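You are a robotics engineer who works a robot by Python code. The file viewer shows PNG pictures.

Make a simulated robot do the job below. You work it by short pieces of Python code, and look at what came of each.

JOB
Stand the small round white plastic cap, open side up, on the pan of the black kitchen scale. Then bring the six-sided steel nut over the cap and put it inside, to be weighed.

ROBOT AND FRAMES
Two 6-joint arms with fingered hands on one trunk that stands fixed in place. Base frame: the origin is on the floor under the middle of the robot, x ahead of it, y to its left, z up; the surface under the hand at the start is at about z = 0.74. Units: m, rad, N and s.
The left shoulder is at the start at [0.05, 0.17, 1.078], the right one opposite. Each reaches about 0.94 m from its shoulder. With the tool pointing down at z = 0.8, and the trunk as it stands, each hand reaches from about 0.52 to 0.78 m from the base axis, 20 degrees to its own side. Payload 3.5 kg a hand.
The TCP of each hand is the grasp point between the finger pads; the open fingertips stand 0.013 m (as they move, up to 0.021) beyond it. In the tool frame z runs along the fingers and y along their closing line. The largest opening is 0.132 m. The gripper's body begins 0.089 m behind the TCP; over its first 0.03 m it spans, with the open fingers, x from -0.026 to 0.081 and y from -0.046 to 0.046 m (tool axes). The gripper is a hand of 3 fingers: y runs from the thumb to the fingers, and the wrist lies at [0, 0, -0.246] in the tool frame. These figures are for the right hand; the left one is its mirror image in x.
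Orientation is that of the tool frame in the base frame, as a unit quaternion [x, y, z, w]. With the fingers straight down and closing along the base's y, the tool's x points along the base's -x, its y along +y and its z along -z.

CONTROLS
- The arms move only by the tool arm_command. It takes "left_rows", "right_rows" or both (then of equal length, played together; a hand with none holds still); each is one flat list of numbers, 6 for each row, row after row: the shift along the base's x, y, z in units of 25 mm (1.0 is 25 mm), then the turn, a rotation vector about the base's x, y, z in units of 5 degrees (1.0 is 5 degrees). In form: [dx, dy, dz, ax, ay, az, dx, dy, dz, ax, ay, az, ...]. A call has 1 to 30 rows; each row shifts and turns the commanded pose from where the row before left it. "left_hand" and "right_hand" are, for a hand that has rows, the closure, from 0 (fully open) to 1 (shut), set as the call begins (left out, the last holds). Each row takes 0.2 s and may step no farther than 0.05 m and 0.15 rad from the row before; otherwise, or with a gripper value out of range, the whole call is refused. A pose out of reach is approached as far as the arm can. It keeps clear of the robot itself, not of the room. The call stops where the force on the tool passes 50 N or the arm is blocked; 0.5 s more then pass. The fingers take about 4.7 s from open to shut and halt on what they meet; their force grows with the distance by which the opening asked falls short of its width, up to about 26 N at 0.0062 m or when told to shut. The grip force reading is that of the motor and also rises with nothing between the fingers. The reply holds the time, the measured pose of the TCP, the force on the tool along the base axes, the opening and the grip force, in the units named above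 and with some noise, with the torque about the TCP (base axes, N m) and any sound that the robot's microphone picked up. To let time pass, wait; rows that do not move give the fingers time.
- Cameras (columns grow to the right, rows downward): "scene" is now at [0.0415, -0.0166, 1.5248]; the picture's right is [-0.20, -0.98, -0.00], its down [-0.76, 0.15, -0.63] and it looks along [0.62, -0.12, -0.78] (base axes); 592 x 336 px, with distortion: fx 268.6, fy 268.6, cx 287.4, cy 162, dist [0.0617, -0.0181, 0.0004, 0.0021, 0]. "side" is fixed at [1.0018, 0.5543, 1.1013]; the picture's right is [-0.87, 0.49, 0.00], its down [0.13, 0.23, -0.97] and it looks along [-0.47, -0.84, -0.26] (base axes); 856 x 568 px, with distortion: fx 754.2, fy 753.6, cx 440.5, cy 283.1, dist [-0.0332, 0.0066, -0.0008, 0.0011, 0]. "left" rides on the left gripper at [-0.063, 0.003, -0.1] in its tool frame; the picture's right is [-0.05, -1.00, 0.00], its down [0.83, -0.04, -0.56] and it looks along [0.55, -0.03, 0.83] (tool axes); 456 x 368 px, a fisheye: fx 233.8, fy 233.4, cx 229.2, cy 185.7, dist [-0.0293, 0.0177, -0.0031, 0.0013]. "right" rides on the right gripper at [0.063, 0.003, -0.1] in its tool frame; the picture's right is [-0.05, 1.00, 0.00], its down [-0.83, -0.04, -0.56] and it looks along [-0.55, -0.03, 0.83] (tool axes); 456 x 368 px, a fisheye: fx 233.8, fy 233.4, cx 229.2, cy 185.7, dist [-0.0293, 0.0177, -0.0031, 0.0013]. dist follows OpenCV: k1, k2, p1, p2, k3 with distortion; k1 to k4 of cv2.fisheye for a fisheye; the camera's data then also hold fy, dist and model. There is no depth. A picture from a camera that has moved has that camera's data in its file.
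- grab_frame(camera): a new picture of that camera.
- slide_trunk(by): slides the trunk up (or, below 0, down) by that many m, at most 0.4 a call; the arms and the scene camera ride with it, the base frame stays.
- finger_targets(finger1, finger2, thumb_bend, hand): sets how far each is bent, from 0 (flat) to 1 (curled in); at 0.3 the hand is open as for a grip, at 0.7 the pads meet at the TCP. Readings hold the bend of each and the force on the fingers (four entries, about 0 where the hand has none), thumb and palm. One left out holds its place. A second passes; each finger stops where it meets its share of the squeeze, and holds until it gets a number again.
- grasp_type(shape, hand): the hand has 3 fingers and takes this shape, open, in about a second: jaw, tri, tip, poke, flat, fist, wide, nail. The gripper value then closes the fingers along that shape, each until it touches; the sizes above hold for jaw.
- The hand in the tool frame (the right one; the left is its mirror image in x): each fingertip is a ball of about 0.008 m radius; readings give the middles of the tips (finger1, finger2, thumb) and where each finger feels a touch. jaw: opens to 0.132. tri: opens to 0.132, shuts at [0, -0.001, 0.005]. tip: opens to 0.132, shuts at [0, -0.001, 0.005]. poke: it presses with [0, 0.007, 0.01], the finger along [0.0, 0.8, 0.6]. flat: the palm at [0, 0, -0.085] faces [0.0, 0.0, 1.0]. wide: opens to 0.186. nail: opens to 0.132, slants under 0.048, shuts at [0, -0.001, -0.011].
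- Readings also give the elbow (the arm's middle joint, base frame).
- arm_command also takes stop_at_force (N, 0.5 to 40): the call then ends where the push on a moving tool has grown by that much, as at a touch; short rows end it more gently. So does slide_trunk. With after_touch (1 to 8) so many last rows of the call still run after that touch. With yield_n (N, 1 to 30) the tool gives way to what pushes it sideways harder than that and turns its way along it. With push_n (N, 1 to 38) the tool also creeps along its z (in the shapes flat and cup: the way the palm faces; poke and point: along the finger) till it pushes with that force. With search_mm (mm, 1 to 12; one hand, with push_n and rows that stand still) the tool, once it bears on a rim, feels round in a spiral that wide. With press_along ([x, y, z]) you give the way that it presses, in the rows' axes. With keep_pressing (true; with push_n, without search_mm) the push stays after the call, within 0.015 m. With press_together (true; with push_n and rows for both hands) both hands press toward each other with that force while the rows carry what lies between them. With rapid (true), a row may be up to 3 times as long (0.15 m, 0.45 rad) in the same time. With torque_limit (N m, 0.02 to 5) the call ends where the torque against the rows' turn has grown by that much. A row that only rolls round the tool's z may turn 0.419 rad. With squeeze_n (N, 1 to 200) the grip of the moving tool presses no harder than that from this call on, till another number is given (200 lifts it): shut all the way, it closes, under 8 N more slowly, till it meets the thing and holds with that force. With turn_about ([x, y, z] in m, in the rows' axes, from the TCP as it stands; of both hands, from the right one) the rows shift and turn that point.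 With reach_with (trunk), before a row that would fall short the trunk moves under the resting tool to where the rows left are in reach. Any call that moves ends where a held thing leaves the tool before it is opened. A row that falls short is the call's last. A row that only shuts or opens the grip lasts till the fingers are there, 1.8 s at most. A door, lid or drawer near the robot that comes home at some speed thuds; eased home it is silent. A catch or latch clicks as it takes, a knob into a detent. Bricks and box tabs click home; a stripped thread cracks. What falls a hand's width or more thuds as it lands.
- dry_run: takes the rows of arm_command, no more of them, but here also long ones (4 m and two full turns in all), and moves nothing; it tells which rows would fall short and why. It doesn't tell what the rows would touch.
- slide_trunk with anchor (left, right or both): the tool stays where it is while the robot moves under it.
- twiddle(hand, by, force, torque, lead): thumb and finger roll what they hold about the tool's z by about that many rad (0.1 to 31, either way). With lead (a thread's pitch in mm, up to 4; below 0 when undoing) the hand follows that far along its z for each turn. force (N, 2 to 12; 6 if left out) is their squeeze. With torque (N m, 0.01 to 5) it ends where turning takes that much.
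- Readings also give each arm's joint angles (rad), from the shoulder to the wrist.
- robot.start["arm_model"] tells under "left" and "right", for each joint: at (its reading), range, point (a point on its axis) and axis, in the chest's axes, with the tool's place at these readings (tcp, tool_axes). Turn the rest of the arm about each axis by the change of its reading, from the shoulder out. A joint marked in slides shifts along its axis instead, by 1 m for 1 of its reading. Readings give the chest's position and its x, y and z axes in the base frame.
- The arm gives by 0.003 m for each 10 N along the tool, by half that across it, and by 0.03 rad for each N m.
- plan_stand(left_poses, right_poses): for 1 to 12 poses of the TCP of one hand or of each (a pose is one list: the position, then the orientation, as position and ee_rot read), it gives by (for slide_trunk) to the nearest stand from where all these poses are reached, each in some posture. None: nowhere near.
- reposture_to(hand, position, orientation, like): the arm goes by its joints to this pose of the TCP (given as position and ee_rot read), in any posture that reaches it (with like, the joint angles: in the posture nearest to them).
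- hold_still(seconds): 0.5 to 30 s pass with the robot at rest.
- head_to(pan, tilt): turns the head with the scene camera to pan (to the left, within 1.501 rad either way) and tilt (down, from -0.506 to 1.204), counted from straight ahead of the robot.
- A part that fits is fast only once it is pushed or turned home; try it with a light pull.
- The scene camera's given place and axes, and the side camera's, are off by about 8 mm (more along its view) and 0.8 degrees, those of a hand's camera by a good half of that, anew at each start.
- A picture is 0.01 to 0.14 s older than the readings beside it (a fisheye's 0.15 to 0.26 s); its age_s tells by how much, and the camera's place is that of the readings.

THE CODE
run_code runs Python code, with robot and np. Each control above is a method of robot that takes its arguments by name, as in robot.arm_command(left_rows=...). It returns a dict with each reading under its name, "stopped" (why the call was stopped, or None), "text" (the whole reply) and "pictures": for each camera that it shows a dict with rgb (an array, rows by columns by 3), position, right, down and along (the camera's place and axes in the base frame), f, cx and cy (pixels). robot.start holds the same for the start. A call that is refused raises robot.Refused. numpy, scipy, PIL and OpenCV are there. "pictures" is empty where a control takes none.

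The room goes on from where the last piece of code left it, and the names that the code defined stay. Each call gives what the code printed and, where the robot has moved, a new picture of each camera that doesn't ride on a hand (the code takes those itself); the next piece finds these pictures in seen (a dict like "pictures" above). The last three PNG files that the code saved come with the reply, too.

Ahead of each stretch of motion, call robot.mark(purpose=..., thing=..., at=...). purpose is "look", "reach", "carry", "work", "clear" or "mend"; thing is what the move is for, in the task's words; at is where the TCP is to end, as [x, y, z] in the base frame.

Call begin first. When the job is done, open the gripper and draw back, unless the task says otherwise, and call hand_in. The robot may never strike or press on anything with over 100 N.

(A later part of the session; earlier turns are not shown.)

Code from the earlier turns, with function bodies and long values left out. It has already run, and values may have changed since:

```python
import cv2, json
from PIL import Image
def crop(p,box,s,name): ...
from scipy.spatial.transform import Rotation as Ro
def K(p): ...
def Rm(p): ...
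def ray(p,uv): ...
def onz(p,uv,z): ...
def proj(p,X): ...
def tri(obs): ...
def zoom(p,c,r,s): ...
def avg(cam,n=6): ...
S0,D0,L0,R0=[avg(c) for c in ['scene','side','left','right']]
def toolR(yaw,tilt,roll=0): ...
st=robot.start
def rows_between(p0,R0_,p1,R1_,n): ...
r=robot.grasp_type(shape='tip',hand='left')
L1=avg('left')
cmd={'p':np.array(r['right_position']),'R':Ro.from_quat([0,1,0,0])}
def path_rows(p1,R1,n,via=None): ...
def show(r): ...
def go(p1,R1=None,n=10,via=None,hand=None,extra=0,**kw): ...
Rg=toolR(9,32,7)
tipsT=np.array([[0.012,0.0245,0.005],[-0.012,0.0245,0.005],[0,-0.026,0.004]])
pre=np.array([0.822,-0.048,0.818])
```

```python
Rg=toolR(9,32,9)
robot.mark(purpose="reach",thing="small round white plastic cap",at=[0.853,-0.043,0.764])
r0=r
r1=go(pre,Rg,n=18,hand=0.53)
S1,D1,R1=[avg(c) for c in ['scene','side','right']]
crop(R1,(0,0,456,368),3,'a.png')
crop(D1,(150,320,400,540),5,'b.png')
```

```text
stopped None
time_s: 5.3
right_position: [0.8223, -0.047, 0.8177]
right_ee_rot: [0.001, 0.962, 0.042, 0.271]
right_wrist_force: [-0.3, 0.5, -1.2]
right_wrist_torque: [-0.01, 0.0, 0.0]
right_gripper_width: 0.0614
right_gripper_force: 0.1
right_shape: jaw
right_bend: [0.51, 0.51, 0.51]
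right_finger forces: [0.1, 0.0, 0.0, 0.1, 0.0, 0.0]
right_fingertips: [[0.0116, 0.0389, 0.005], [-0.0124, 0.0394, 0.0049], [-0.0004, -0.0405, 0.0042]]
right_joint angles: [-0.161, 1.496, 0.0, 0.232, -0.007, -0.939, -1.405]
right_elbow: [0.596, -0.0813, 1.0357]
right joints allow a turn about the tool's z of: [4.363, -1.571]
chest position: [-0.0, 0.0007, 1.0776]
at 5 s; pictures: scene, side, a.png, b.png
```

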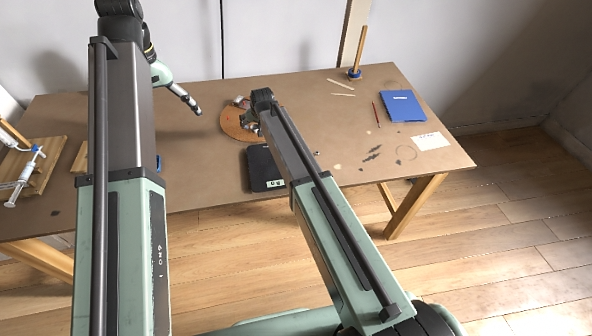

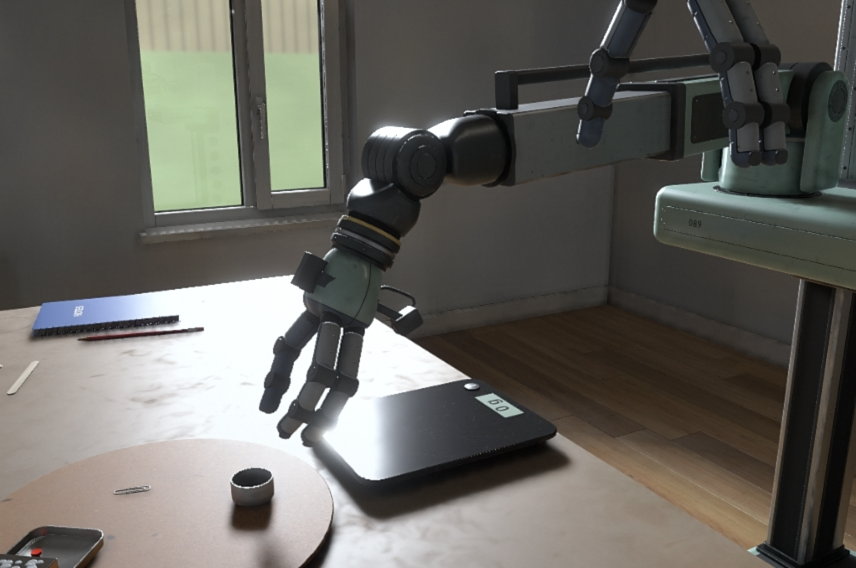

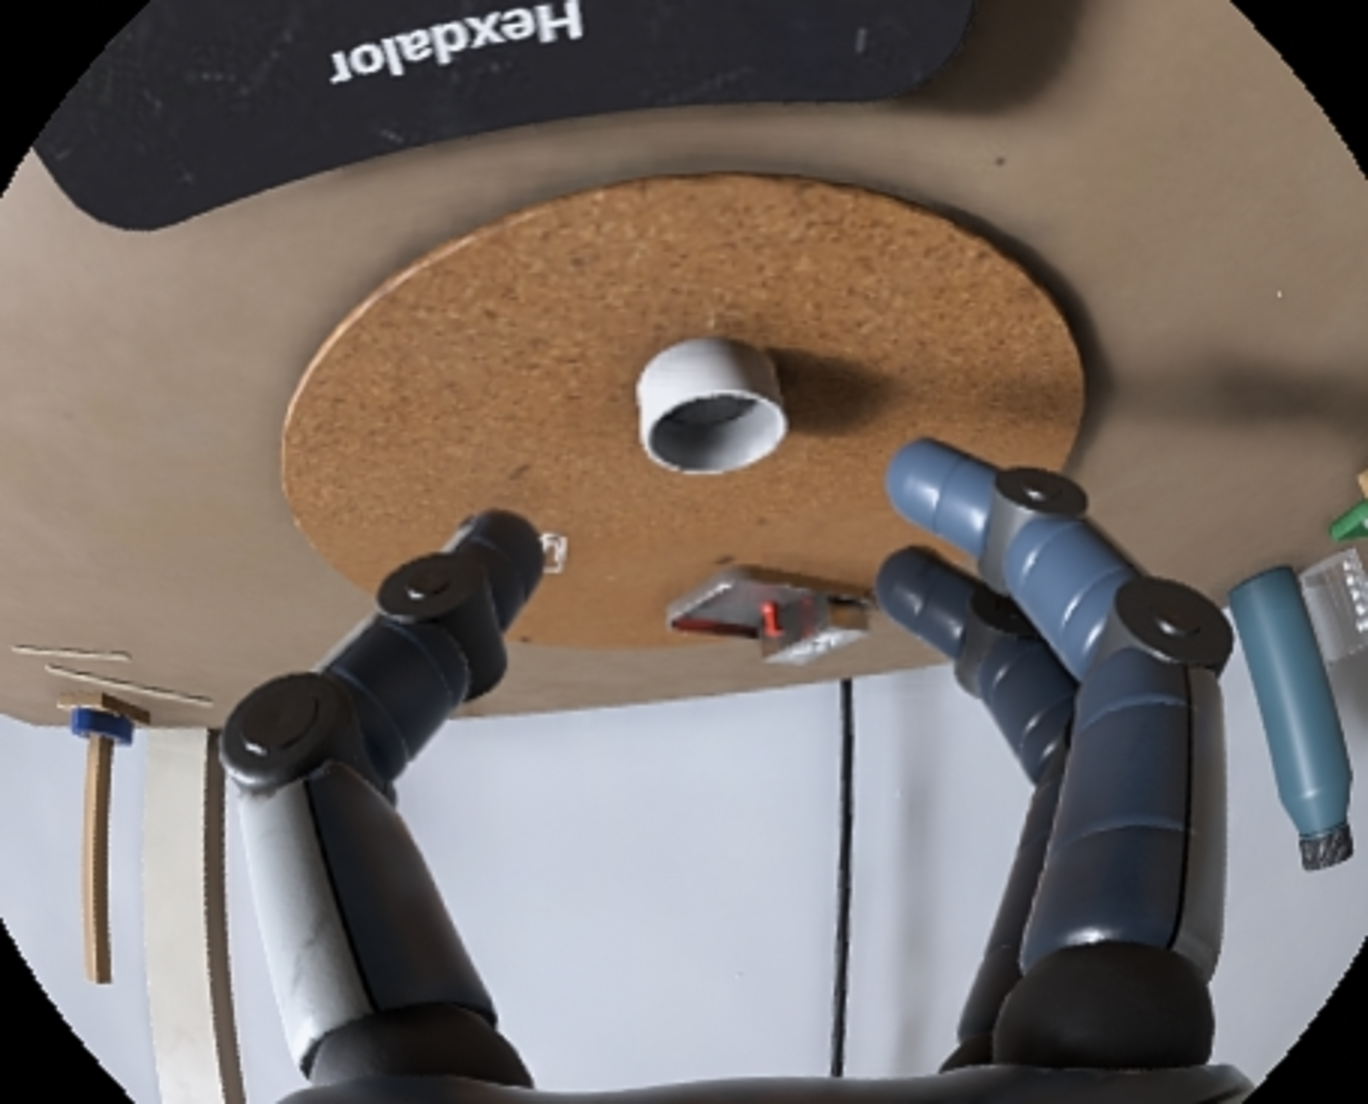

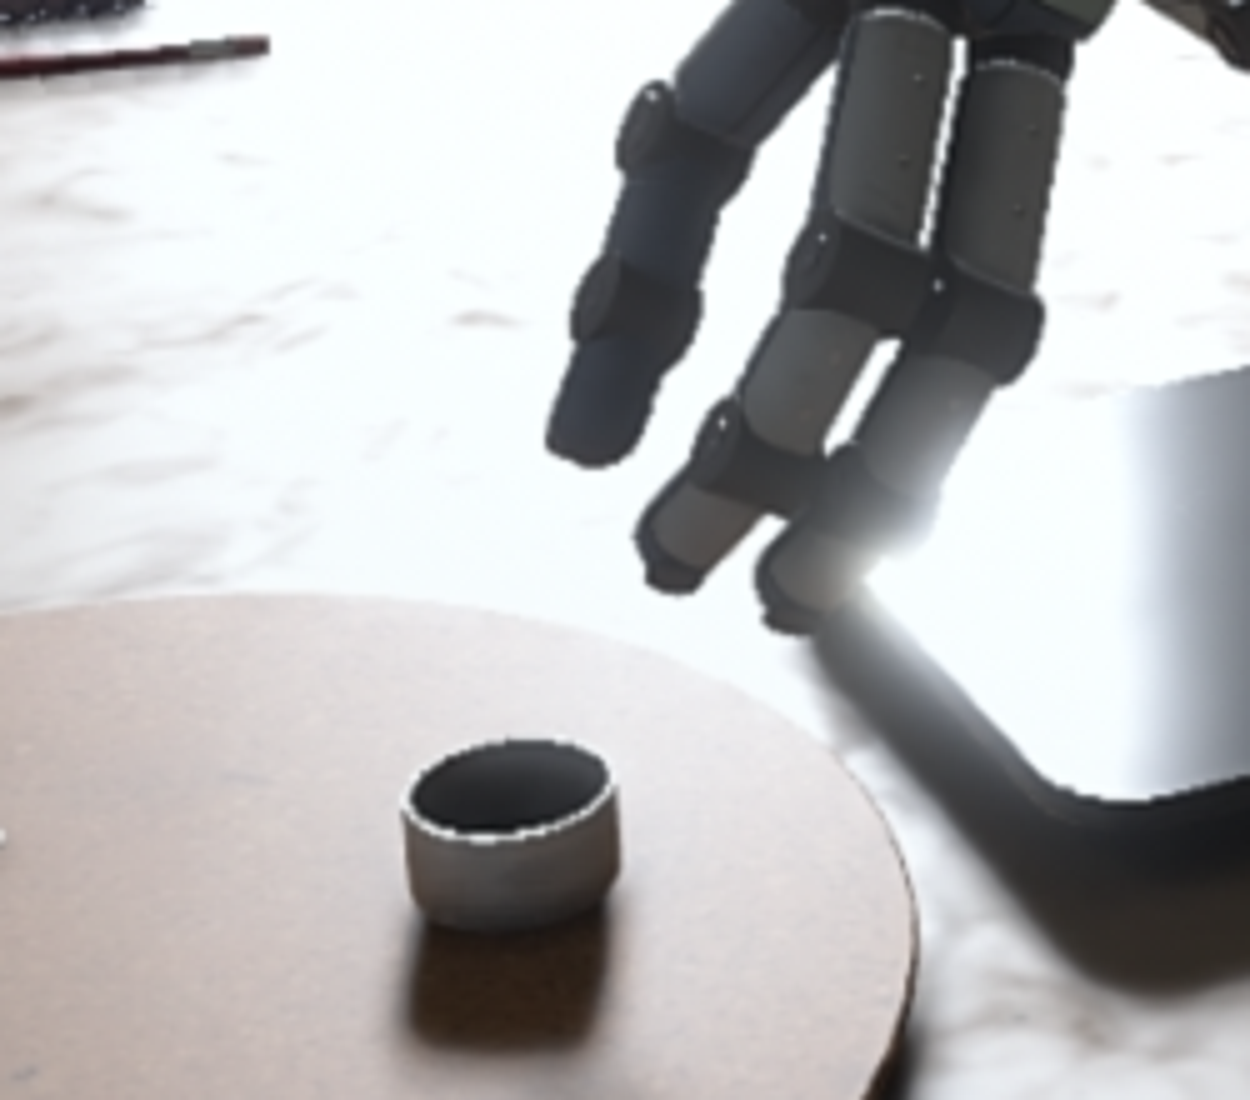

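```python
def tipsW(r,h='right'):
    return Ro.from_quat(r[h+'_ee_rot']).apply(np.array(r[h+'_fingertips']))+np.array(r[h+'_position'])
def sphere_outline(p,c,rad,n=40):
    d=c-p['position'];d/=np.linalg.norm(d);a=np.cross(d,[0.3,0.2,1]);a/=np.linalg.norm(a);b=np.cross(d,a)
    t=np.linspace(0,2*np.pi,n);return proj(p,c+rad*(np.outer(np.cos(t),a)+np.outer(np.sin(t),b)))
def circ(c,rad,n=60):
    t=np.linspace(0,2*np.pi,n);return np.array(c)+rad*np.c_[np.cos(t),np.sin(t),0*t]
def ov(p,box,s,curves=[],gamma=1.0,grid=False):
    im=Image.fromarray(p['rgb']).crop(box); im=np.array(im.resize((im.width*s,im.height*s),Image.BICUBIC))
    im=(255*(im/255.)**gamma).astype(np.uint8).copy()
    for cu in curves:
        q=((np.array(cu)+0.5-np.array(box[:2]))*s-0.5)
        if len(q)==1: cv2.drawMarker(im,tuple(int(round(x)) for x in q[0]),(255,0,0),cv2.MARKER_CROSS,12,1)
        else: cv2.polylines(im,[np.round(q*16).astype(np.int32)],False,(255,0,0),1,cv2.LINE_AA,4)
    return im
def sv(im,n): Image.fromarray(im).save(n)
sv(ov(R1,(120,100,370,240),5,[sphere_outline(R1,c,0.008) for c in tipsW(r1)]+[proj(R1,circ([0.8555,-0.0433,z],0.018)) for z in (0.763,0.746)],0.7),'a.png')
sv(ov(D1,(220,380,350,520),7,[sphere_outline(D1,c,0.008) for c in tipsW(r1)]+[proj(D1,circ([0.8555,-0.0433,z],0.018)) for z in (0.763,0.746)],0.7),'b.png')
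sv(np.vstack([ov(R0,(70,130,420,220),4,[sphere_outline(R0,c,0.008) for c in tipsW(st)],0.7),ov(D0,(340,100,806,190),3,[sphere_outline(D0,c,0.008) for c in list(tipsW(st))+list(tipsW(st,'left'))],0.7)[:,np.r_[0:1398,0,0]]]),'c.png')
```

```text
at 5 s; pictures: a.png, b.png, c.png
```

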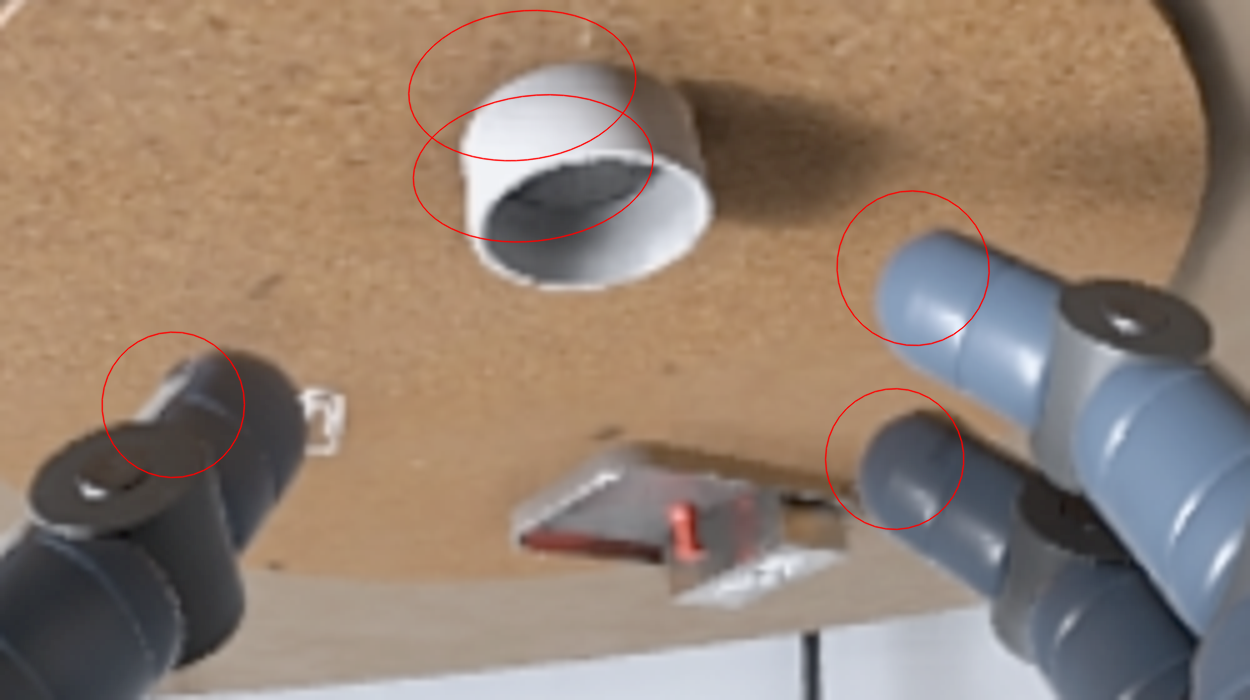

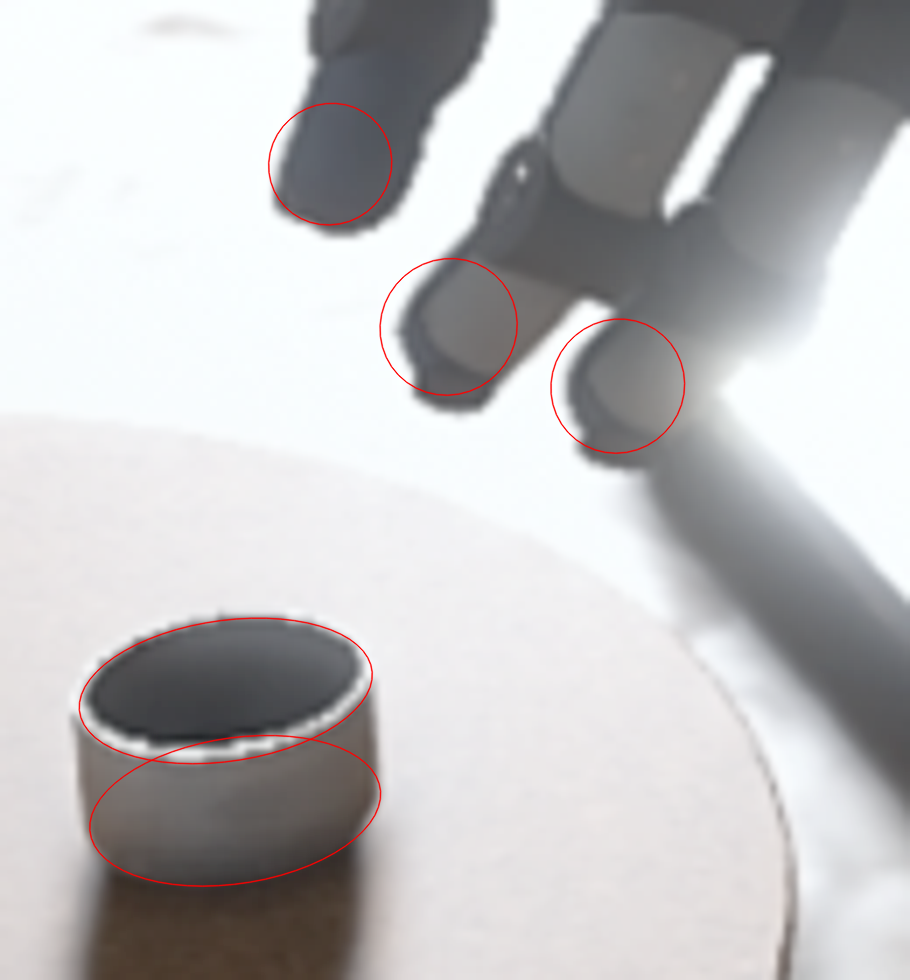

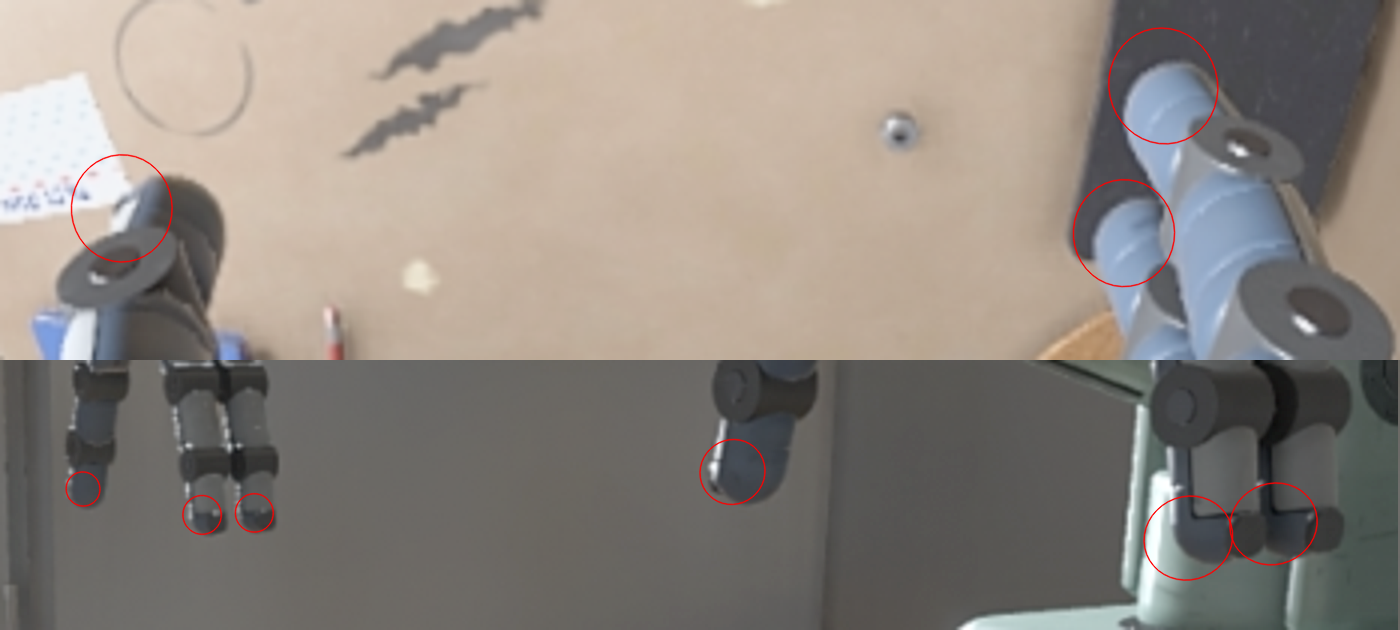

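```python
from scipy.optimize import least_squares
from scipy.ndimage import map_coordinates
def corr(p,x):
    q=dict(p);R_=Rm(p);q['position']=np.array(p['position'])+R_@x[:3]
    R2=R_@Ro.from_rotvec(x[3:6]).as_matrix();q['right'],q['down'],q['along']=R2.T;return q
cams=['scene','side','right','left']
sig={'scene':[.005,.005,.009,.009,.009,.009],'side':[.005,.005,.009,.009,.009,.009],'right':[.003,.003,.005,.005,.005,.005],'left':[.003,.003,.005,.005,.005,.005]}
known=[]
def addk(c,p,Xs,uvs,s):
    for X,uv in zip(Xs,uvs): known.append((c,p,X,np.array(uv),s))
addk('right',R1,tipsW(r1),[(309.6,160.2),(305,195.2),(167.2,183.6)],1.2)
addk('right',R0,tipsW(st),[(363.9,158.9),(355.1,191.9),(113.4,186.6)],1.5)
addk('side',D1,tipsW(r1),[(310.1,435.7),(286.4,427.4),(268.9,404.6)],1.0)
addk('side',D0,tipsW(st),[(425.3,151),(408,151.3),(368.7,143)],0.8)
addk('side',D0,tipsW(st,'left'),[(744.7,154),(773,150.3),(589.7,136.7)],2)
pts={'nut':[('scene',S0,(316.6,152.6)),('side',D0,(333.3,380.5)),('right',R0,(294.5,163)),('left',L0,(422,92))],
'button':[('scene',S0,(291,180.2)),('side',D0,(471.5,386)),('right',R0,(365.5,105)),('left',L0,(376.,134))],
'disp':[('scene',S0,(275,183)),('side',D0,(499,405)),('right',R0,(389,107.5)),('left',L0,(354.5,129))],
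'cap':[('scene',S0,(254.6,126.8)),('side',D0,(251.6,477.6)),('right',R1,(237.6,143.0))],
'logo':[('scene',S0,(267.8,146)),('right',R1,(149,13)),('left',L0,(371.3,46.3))]}
def ba():
    names=list(pts)
    x0=np.r_[np.zeros(24),np.concatenate([tri([(p,uv) for c,p,uv in pts[n]])[0] for n in names])]
    def res(x):
        C={c:x[6*i:6*i+6] for i,c in enumerate(cams)}
        o=[C[c]/sig[c] for c in cams]
        for c,p,X,uv,s in known:o.append((proj(corr(p,C[c]),X)[0]-uv)/s)
        for i,n in enumerate(names):
            for c,p,uv in pts[n]:o.append((proj(corr(p,C[c]),x[24+3*i:27+3*i])[0]-uv)/(2 if n=='logo' and c=='right' else 0.7))
        return np.concatenate(o)
    s=least_squares(res,x0,x_scale=0.003)
    C={c:s.x[6*i:6*i+6] for i,c in enumerate(cams)}
    sd=np.sqrt(np.diag(np.linalg.inv(s.jac.T@s.jac)))
    for c in cams: print(c,C[c])
    X={n:s.x[24+3*i:27+3*i] for i,n in enumerate(names)}
    for i,n in enumerate(names): print(n,X[n],sd[24+3*i:27+3*i])
    print(np.round(s.fun[24:],1))
    return C,X
C,X=ba()
R1c,D1c=corr(R1,C['right']),corr(D1,C['side'])
cc=X['cap']
sv(ov(R1c,(120,100,370,240),5,[sphere_outline(R1c,c,0.008) for c in tipsW(r1)]+[proj(R1c,circ(cc-[0,0,z],0.018)) for z in (0,0.017)],0.7),'a.png')
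sv(ov(D1c,(220,380,350,520),7,[sphere_outline(D1c,c,0.008) for c in tipsW(r1)]+[proj(D1c,circ(cc-[0,0,z],0.018)) for z in (0,0.017)],0.7),'b.png')
```

```text
scene [ 0.001  -0.0008 -0.0005  0.0033 -0.0005 -0.0074]
side [-0.0046  0.003   0.0049  0.0043  0.0025  0.0007]
right [-0.0058 -0.0023 -0.0056  0.0011 -0.0024 -0.0026]
left [ 0.0017 -0.0021 -0.0073  0.0044  0.0047 -0.0001]
nut [ 0.6945 -0.2619  0.7454] [0.001  0.0015 0.0011]
button [ 0.5728 -0.1383  0.7586] [0.0011 0.0014 0.001 ]
disp [ 0.5733 -0.081   0.7569] [0.0011 0.0014 0.0011]
cap [ 0.8573 -0.0415  0.7661] [0.0007 0.0006 0.0007]
logo [ 0.7495 -0.0818  0.7579] [0.0017 0.0015 0.0039]
[ 0.1 -0.5  0.3  0.2  0.1  1.   0.2 -1.  -0.5  0.  -0.5 -0.8  0.1  0.
 -0.5 -0.2 -0.5 -0.6  0.7 -0.3  0.5  0.1 -0.7  0.1 -0.2  0.7 -0.2  0.3
 -0.4 -0.9 -0.4 -0.7  0.1  0.3  0.1 -0.5  0.8  0.   0.5  0.2  0.2 -0.3
  0.  -0.1 -0.3 -0.8  0.2  0.1  0.   0.1  0.1  0.3 -0.   0.3 -0.6  0.2
  0.5  0.4 -0.4  0.6  0.2  0.1  0.2  0.   0.1  0. ]
at 5 s; pictures: a.png, b.png
```

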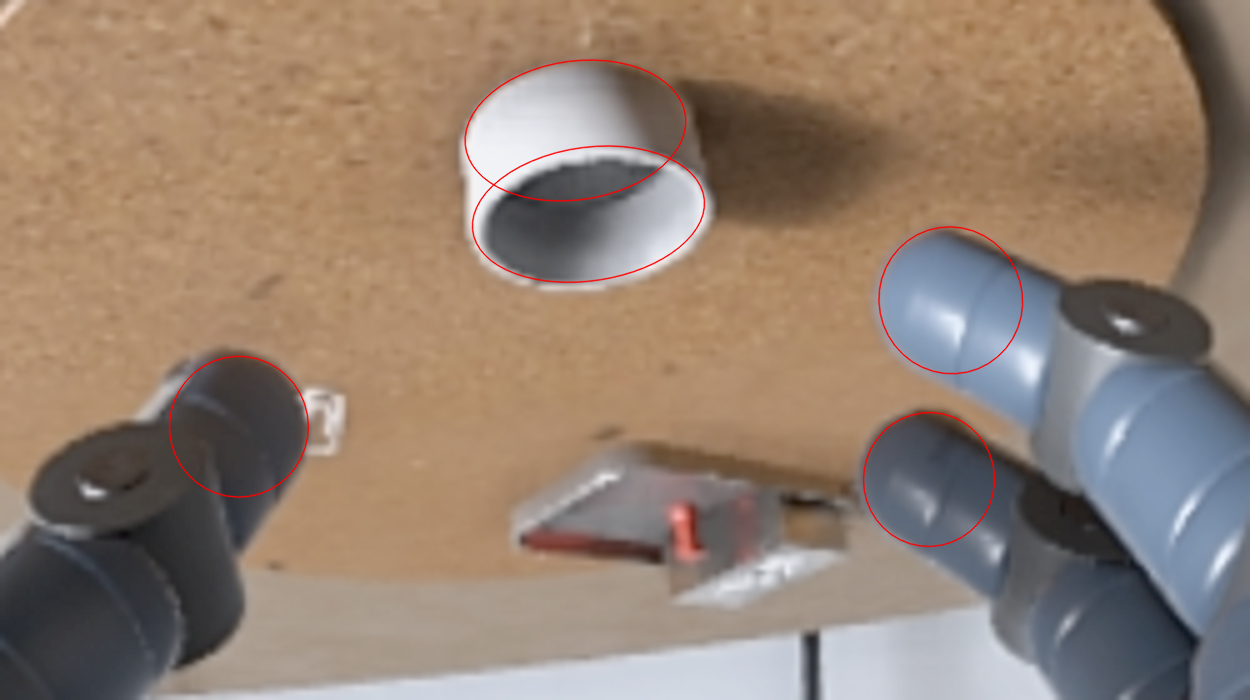

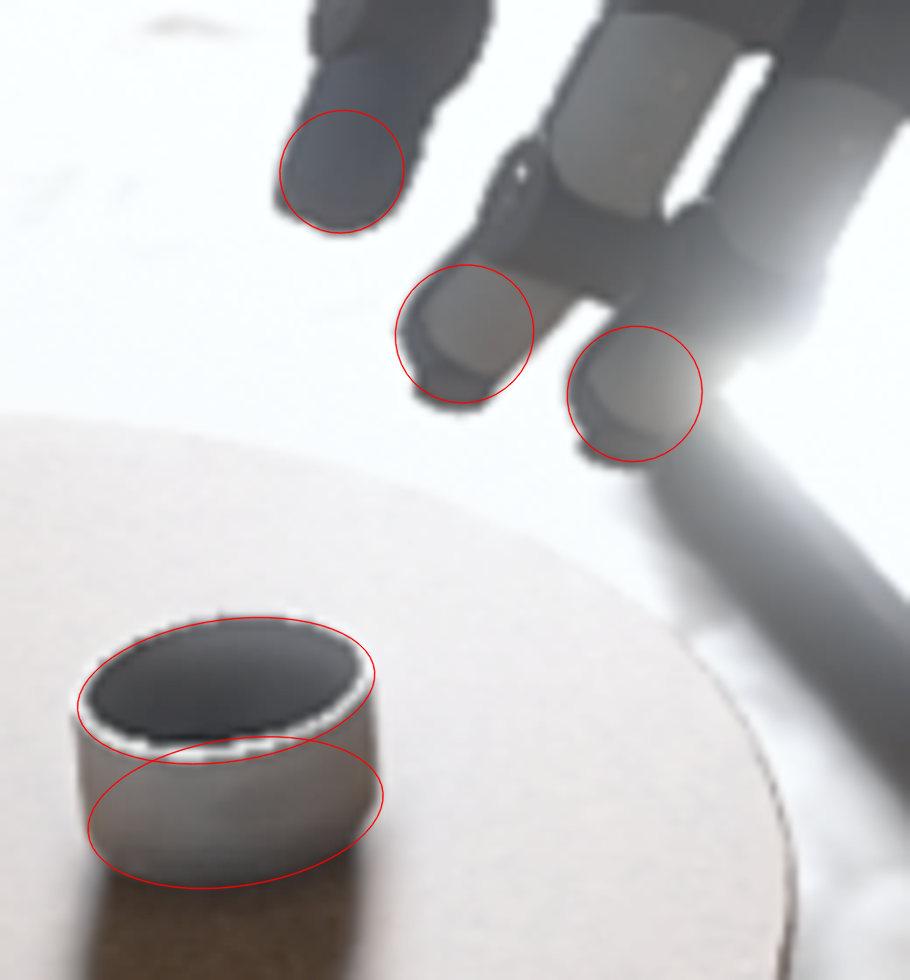

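```python
capc=np.array([0.8573,-0.0415,0.7665])
mid=Rg.apply([0,0.0005,0.0045])
g=np.array([capc[0]-mid[0]+0.0007,capc[1]-mid[1]-0.0005,0.7675]);print(g)
print(robot.dry_run(right_rows=path_rows(g,Rg,8))['text'])
robot.mark(purpose="reach",thing="small round white plastic cap",at=[float(v) for v in g])
if 'every row' in robot.dry_run(right_rows=path_rows(g,Rg,8))['text']:
    r2=go(g,Rg,n=8,stop_at_force=4)
    D2,R2=[avg(c) for c in ['side','right']]
    R2c,D2c=corr(R2,C['right']),corr(D2,C['side'])
    sv(ov(R2c,(120,100,370,240),5,[sphere_outline(R2c,c,0.008) for c in tipsW(r2)]+[proj(R2c,circ(capc-[0,0,z],0.0185)) for z in (0,0.017)],0.7),'a.png')
    sv(ov(D2c,(190,410,330,540),7,[sphere_outline(D2c,c,0.008) for c in tipsW(r2)]+[proj(D2c,circ(capc-[0,0,z],0.0185)) for z in (0,0.017)],0.7),'b.png')
    print(tipsW(r2))
```

```text
[ 0.8557 -0.0429  0.7675]
every row is in reach
right fingertips at the last pose, as now bent (base frame): [[0.847, -0.002, 0.762], [0.867, -0.002, 0.774], [0.858, -0.081, 0.762]]
stopped None
time_s: 8.4
right_position: [0.8555, -0.0412, 0.7693]
right_ee_rot: [0.001, 0.962, 0.042, 0.271]
right_wrist_force: [-0.1, 0.6, -0.3]
right_wrist_torque: [-0.04, 0.03, -0.01]
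right_gripper_width: 0.0614
right_gripper_force: 0.0
right_shape: jaw
right_bend: [0.51, 0.51, 0.51]
right_finger forces: [0.1, 0.1, 0.0, 0.0, 0.0, 0.0]
right_fingertips: [[0.0116, 0.0389, 0.005], [-0.0124, 0.0394, 0.0049], [-0.0004, -0.0405, 0.0042]]
right_joint angles: [-0.159, 1.428, 0.0, 0.272, -0.007, -0.873, -1.405]
right_elbow: [0.6309, -0.0745, 0.995]
right joints allow a turn about the tool's z of: [4.363, -1.571]
chest position: [0.0001, 0.0008, 1.0776]
[[ 0.8474 -0.0017  0.7622]
 [ 0.8678 -0.0019  0.7748]
 [ 0.8589 -0.0812  0.7626]]
at 8 s; pictures: scene, side, a.png, b.png
```

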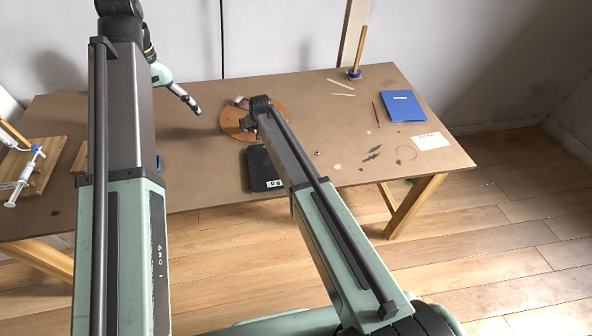

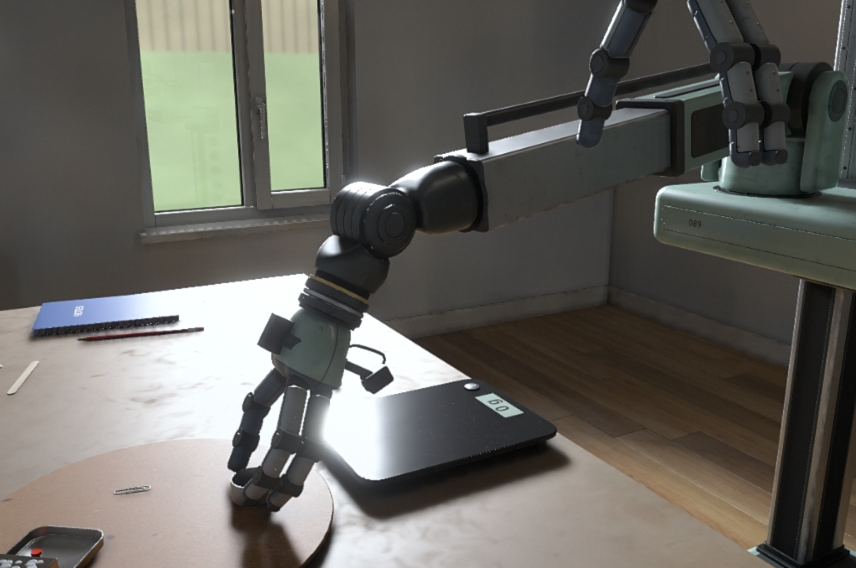

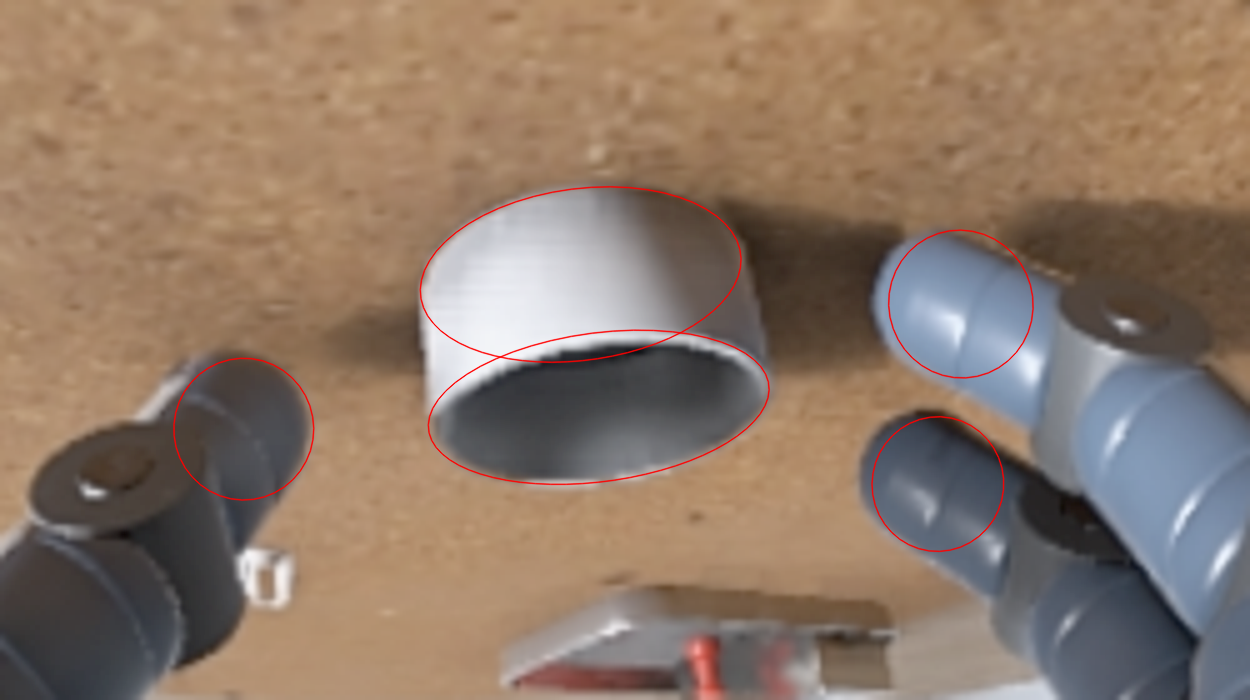

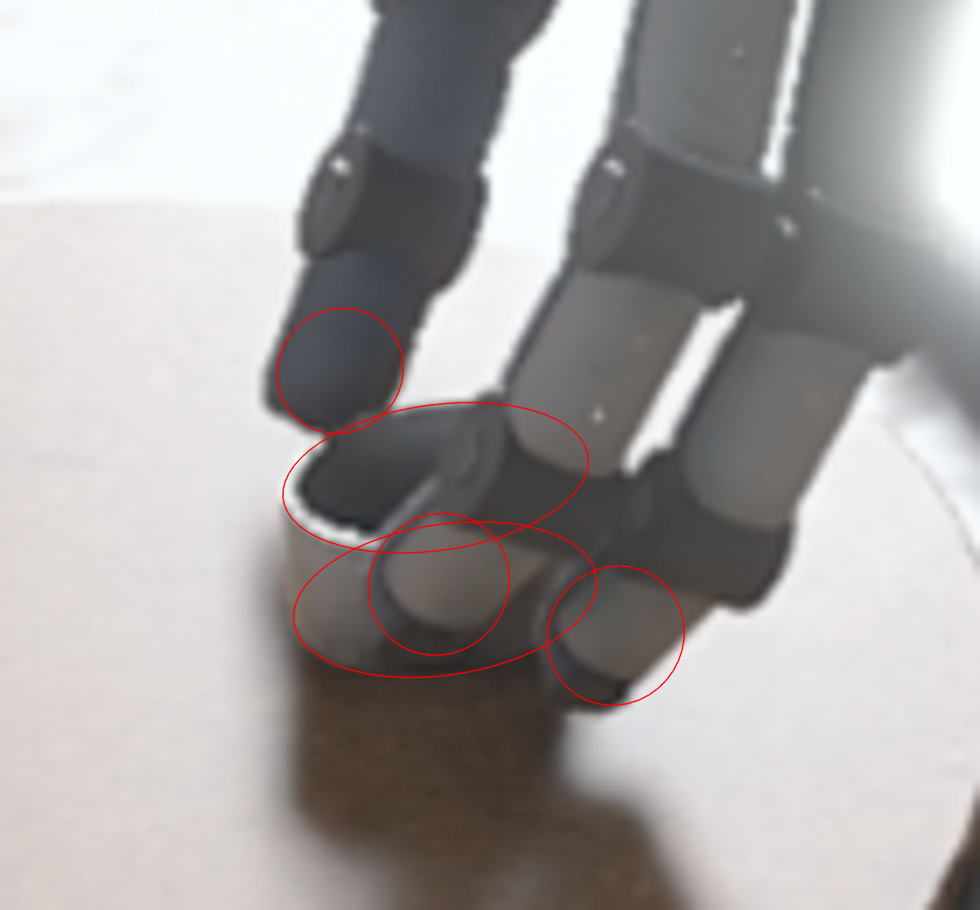

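```python
r3=go(cmd['p']+[0,-0.0005,-0.002],n=2,hand=1.0,extra=6,squeeze_n=5)
def look(r,capc=None,boxD=(190,410,330,540)):
    D_,R_=[avg(c,4) for c in ['side','right']]
    Rc,Dc=corr(R_,C['right']),corr(D_,C['side'])
    cu=lambda p:[] if capc is None else [proj(p,circ(capc-[0,0,z],0.0185)) for z in (0,0.017)]
    sv(ov(Rc,(120,100,370,240),5,cu(Rc),0.7),'a.png')
    sv(ov(Dc,boxD,6,cu(Dc),0.7),'b.png')
    print(tipsW(r)); return D_,R_
D3,R3=look(r3,capc)
```

```text
stopped None
time_s: 10.4
right_position: [0.8549, -0.0418, 0.7681]
right_ee_rot: [0.002, 0.962, 0.041, 0.271]
right_wrist_force: [-0.9, 0.2, 2.1]
right_mean force: [-0.02, 0.59, 1.45]
right_wrist_torque: [0.06, 0.01, 0.02]
right_gripper_width: 0.03
right_gripper_force: 3.4
right_shape: jaw
right_bend: [0.59, 0.6, 0.62]
right_finger forces: [2.8, 2.3, 0.1, 0.0, 3.9, 0.0]
right_fingertips: [[0.012, 0.026, 0.0051], [-0.0117, 0.0235, 0.0052], [0.0, -0.022, 0.0051]]
right_touch: [[0.0119, 0.022, 0.01], [-0.0064, 0.0194, 0.0064], [0.0015, -0.0152, 0.0041]]
right_joint angles: [-0.161, 1.426, 0.0, 0.272, -0.005, -0.869, -1.405]
right_elbow: [0.631, -0.0757, 0.9919]
right joints allow a turn about the tool's z of: [4.363, -1.571]
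chest position: [-0.0001, 0.0008, 1.0776]
[[ 0.8468 -0.0152  0.7596]
 [ 0.8672 -0.0183  0.7717]
 [ 0.858  -0.0633  0.762 ]]
at 10 s; pictures: scene, side, a.png, b.png
```

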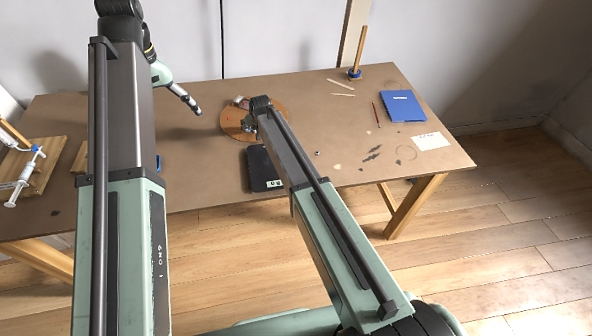

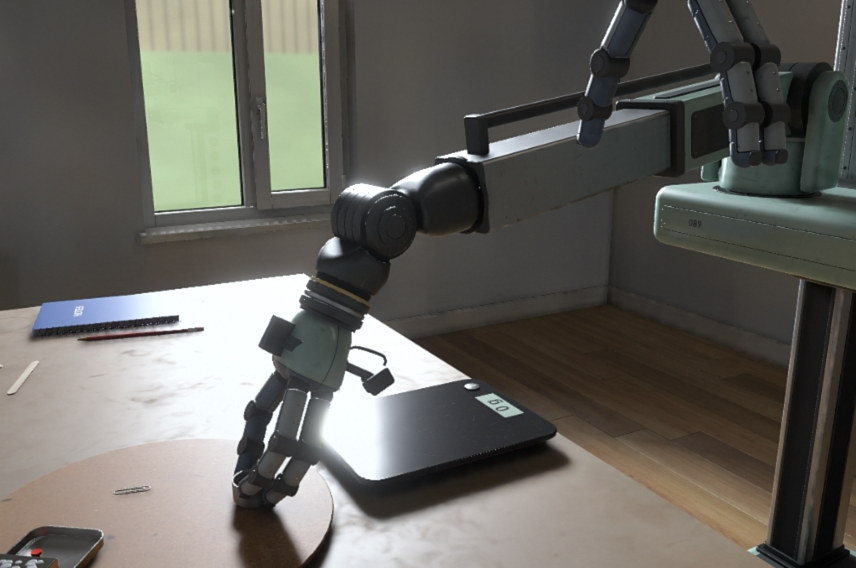

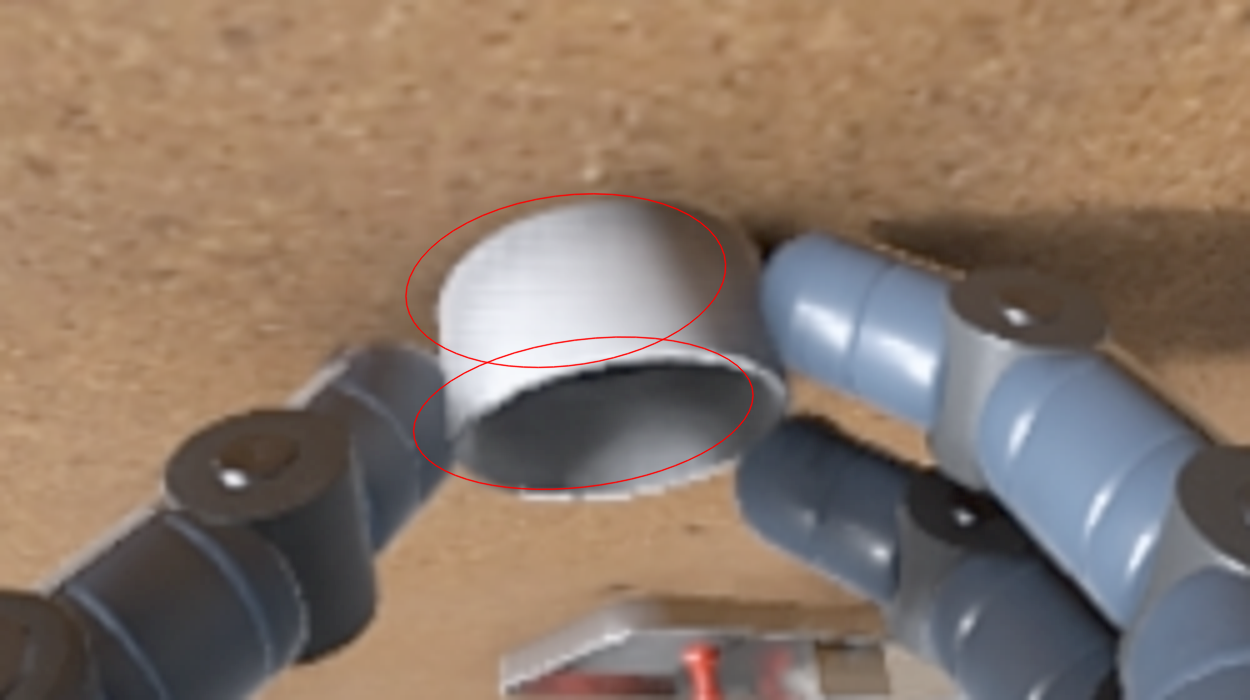

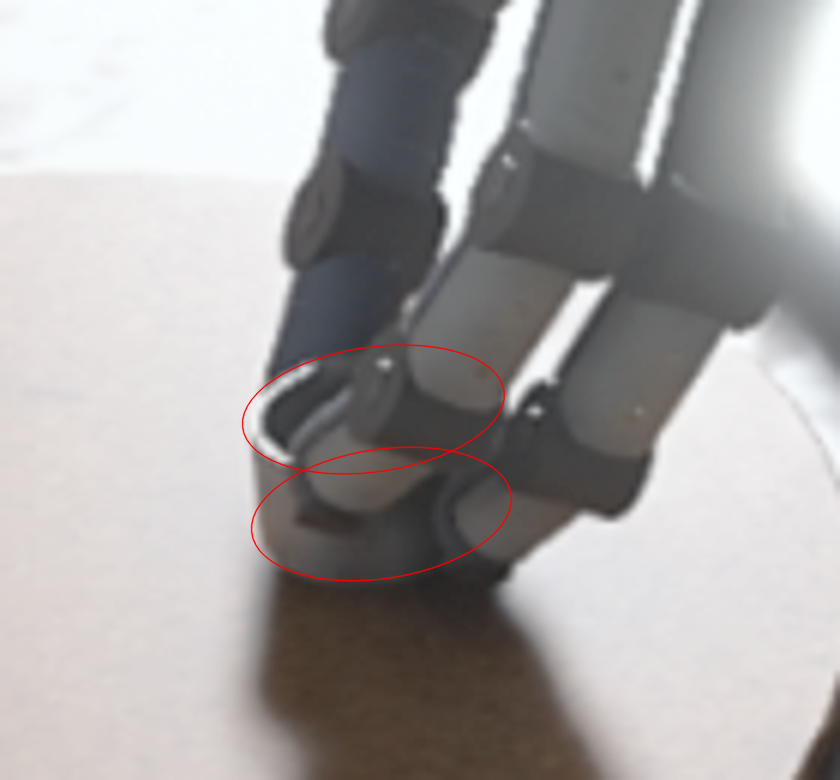

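```python
robot.mark(purpose="carry",thing="small round white plastic cap",at=[0.668,-0.084,0.775])
hv=np.array([0.668,-0.085,0.790])
via=[[0.853,-0.043,0.835],[0.675,-0.083,0.84]]
print(robot.dry_run(right_rows=path_rows(hv,Rg,18,via))['text'])
r4=go(hv,n=18,via=via)
D4,R4=look(r4,np.array(r4['right_position'])+[0.002,0.002,-0.0012],boxD=(340,340,500,480))
```

```text
every row is in reach
right fingertips at the last pose, as now bent (base frame): [[0.659, -0.057, 0.783], [0.68, -0.059, 0.796], [0.67, -0.105, 0.787]]
stopped None
time_s: 14.3
right_position: [0.6677, -0.0833, 0.7916]
right_ee_rot: [0.001, 0.961, 0.041, 0.272]
right_wrist_force: [-1.0, 0.2, -0.1]
right_wrist_torque: [0.01, -0.03, 0.02]
right_gripper_width: 0.0295
right_gripper_force: 3.7
right_shape: jaw
right_bend: [0.59, 0.62, 0.62]
right_finger forces: [2.5, 0.4, 0.0, 0.0, 2.6, 0.1]
right_fingertips: [[0.012, 0.026, 0.0051], [-0.012, 0.0224, 0.004], [0.0, -0.022, 0.0051]]
right_touch: [[0.0085, 0.0205, 0.0063], [-0.0057, 0.0201, 0.01], [0.0005, -0.0147, 0.004]]
right_joint angles: [-0.136, 1.419, 0.0, 0.079, 0.009, -0.862, -1.435]
right_elbow: [0.4407, -0.1173, 1.0158]
right joints allow a turn about the tool's z of: [4.363, -1.571]
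chest position: [-0.0002, 0.0007, 1.0776]
[[ 0.6596 -0.0567  0.7831]
 [ 0.6796 -0.061   0.7963]
 [ 0.6708 -0.1048  0.7855]]
at 14 s; pictures: scene, side, a.png, b.png
```

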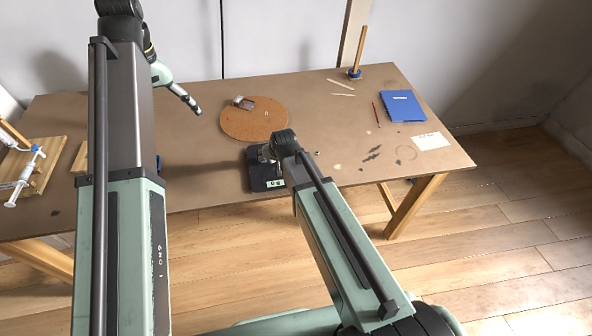

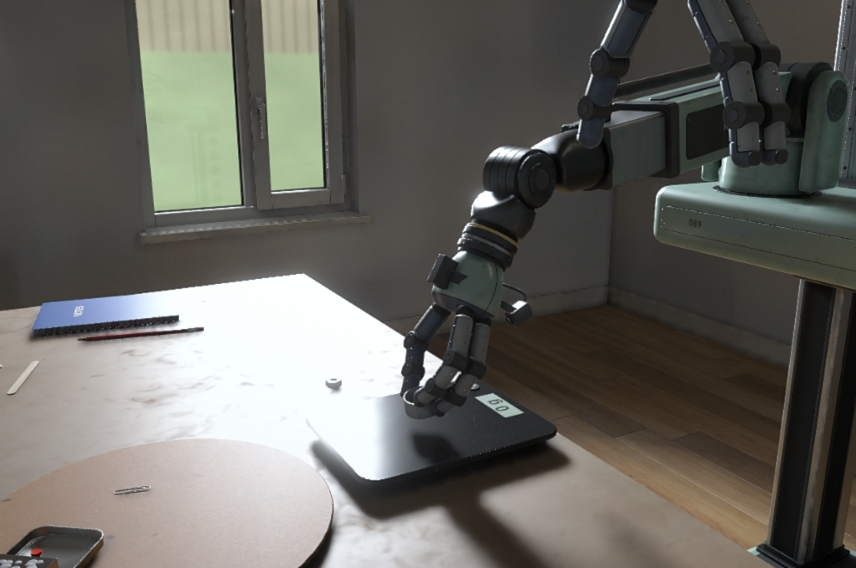

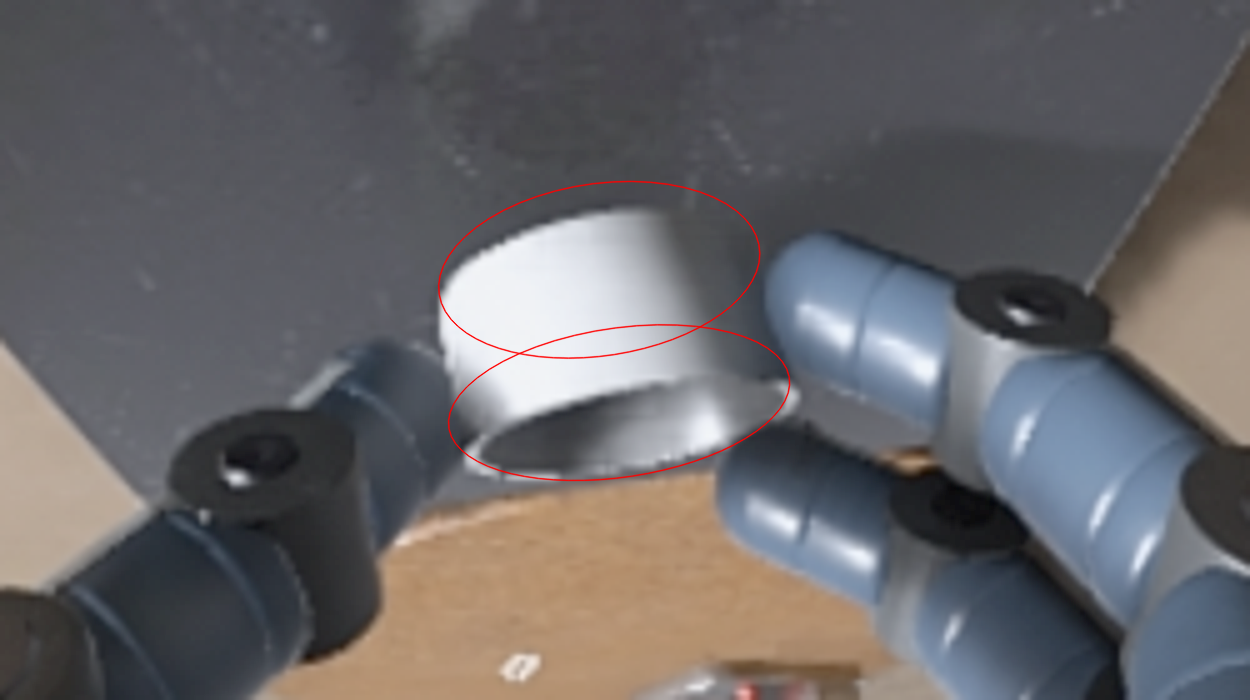

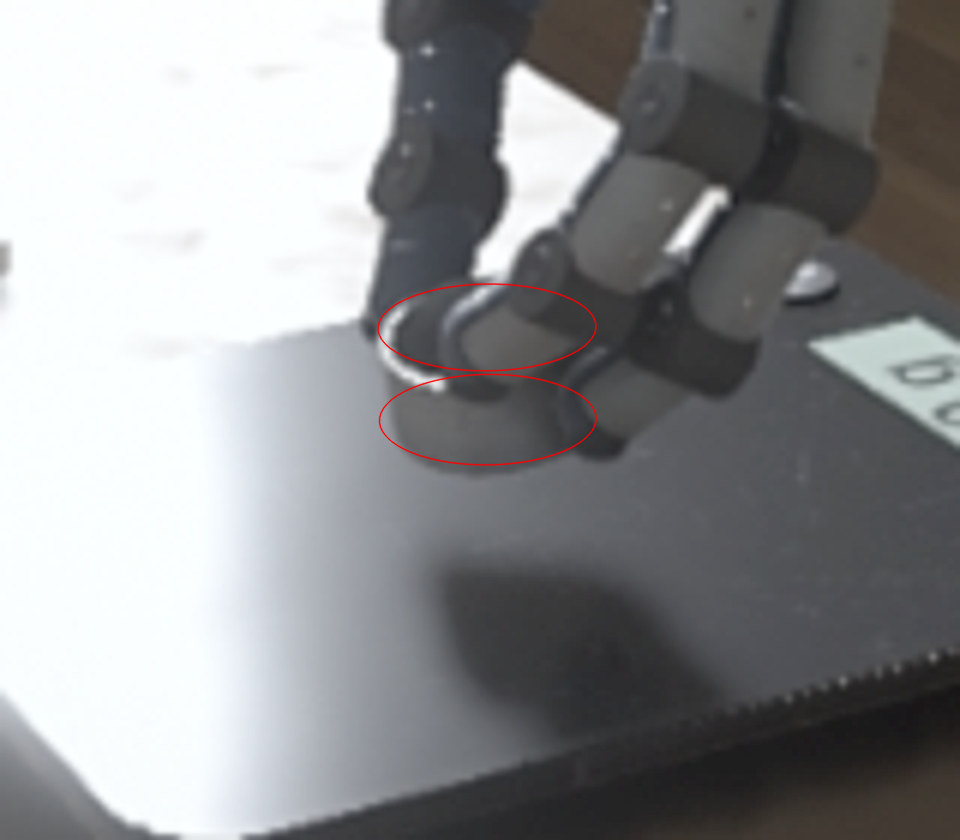

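```python
R4c,D4c=corr(R4,C['right']),corr(D4,C['side'])
def capcurves(x,n=200):
    Rc=Ro.from_rotvec([x[3],x[4],0]); return [Rc.apply(circ([0,0,z],0.0185,n))+x[:3] for z in (0.0085,-0.0085)]
def px(q,o,s): return (np.array(q,float)+0.5)/s-0.5+np.array(o)
topR=px([(463,458),(480,474),(530,479),(620,473),(700,455),(770,425),(800,395),(770,378),(700,372),(620,382),(540,406),(490,432)],(120,100),5)
botR=px([(445,290),(480,258),(540,230),(600,212),(650,208)],(120,100),5)
topD=px([(379,345),(395,372),(435,391),(395,308)],(340,340),6)
botD=px([(395,435),(430,465),(480,476),(530,467)],(340,340),6)
def dcurve(P_,cu):
    a,b=cu[:-1],cu[1:];o=[]
    for q in P_:
        t=np.clip(((q-a)*(b-a)).sum(1)/((b-a)**2).sum(1),0,1);o.append(np.linalg.norm(a+t[:,None]*(b-a)-q,axis=1).min())
    return np.array(o)
def rs(x):
    t,b=capcurves(x);return np.r_[dcurve(topR,proj(R4c,t)),dcurve(botR,proj(R4c,b)),dcurve(topD,proj(D4c,t)),dcurve(botD,proj(D4c,b))]
s=least_squares(rs,np.r_[np.array(r4['right_position'])+[0.002,0.002,-0.01],0,0.2],x_scale=[.001]*3+[.05]*2)
print(s.x[:3],np.degrees(s.x[3:]),np.abs(s.fun).max(),capcurves(s.x)[1][:,2].min())
xc=s.x
sv(ov(R4c,(120,100,370,240),5,[proj(R4c,c) for c in capcurves(xc)],0.7),'a.png')
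crop(R4,(0,0,456,368),2,'b.png')
```

```text
[ 0.67   -0.0805  0.7835] [-3.9785  9.6312] 1.6056223294383223 0.7717466270372242
at 14 s; pictures: a.png, b.png
```

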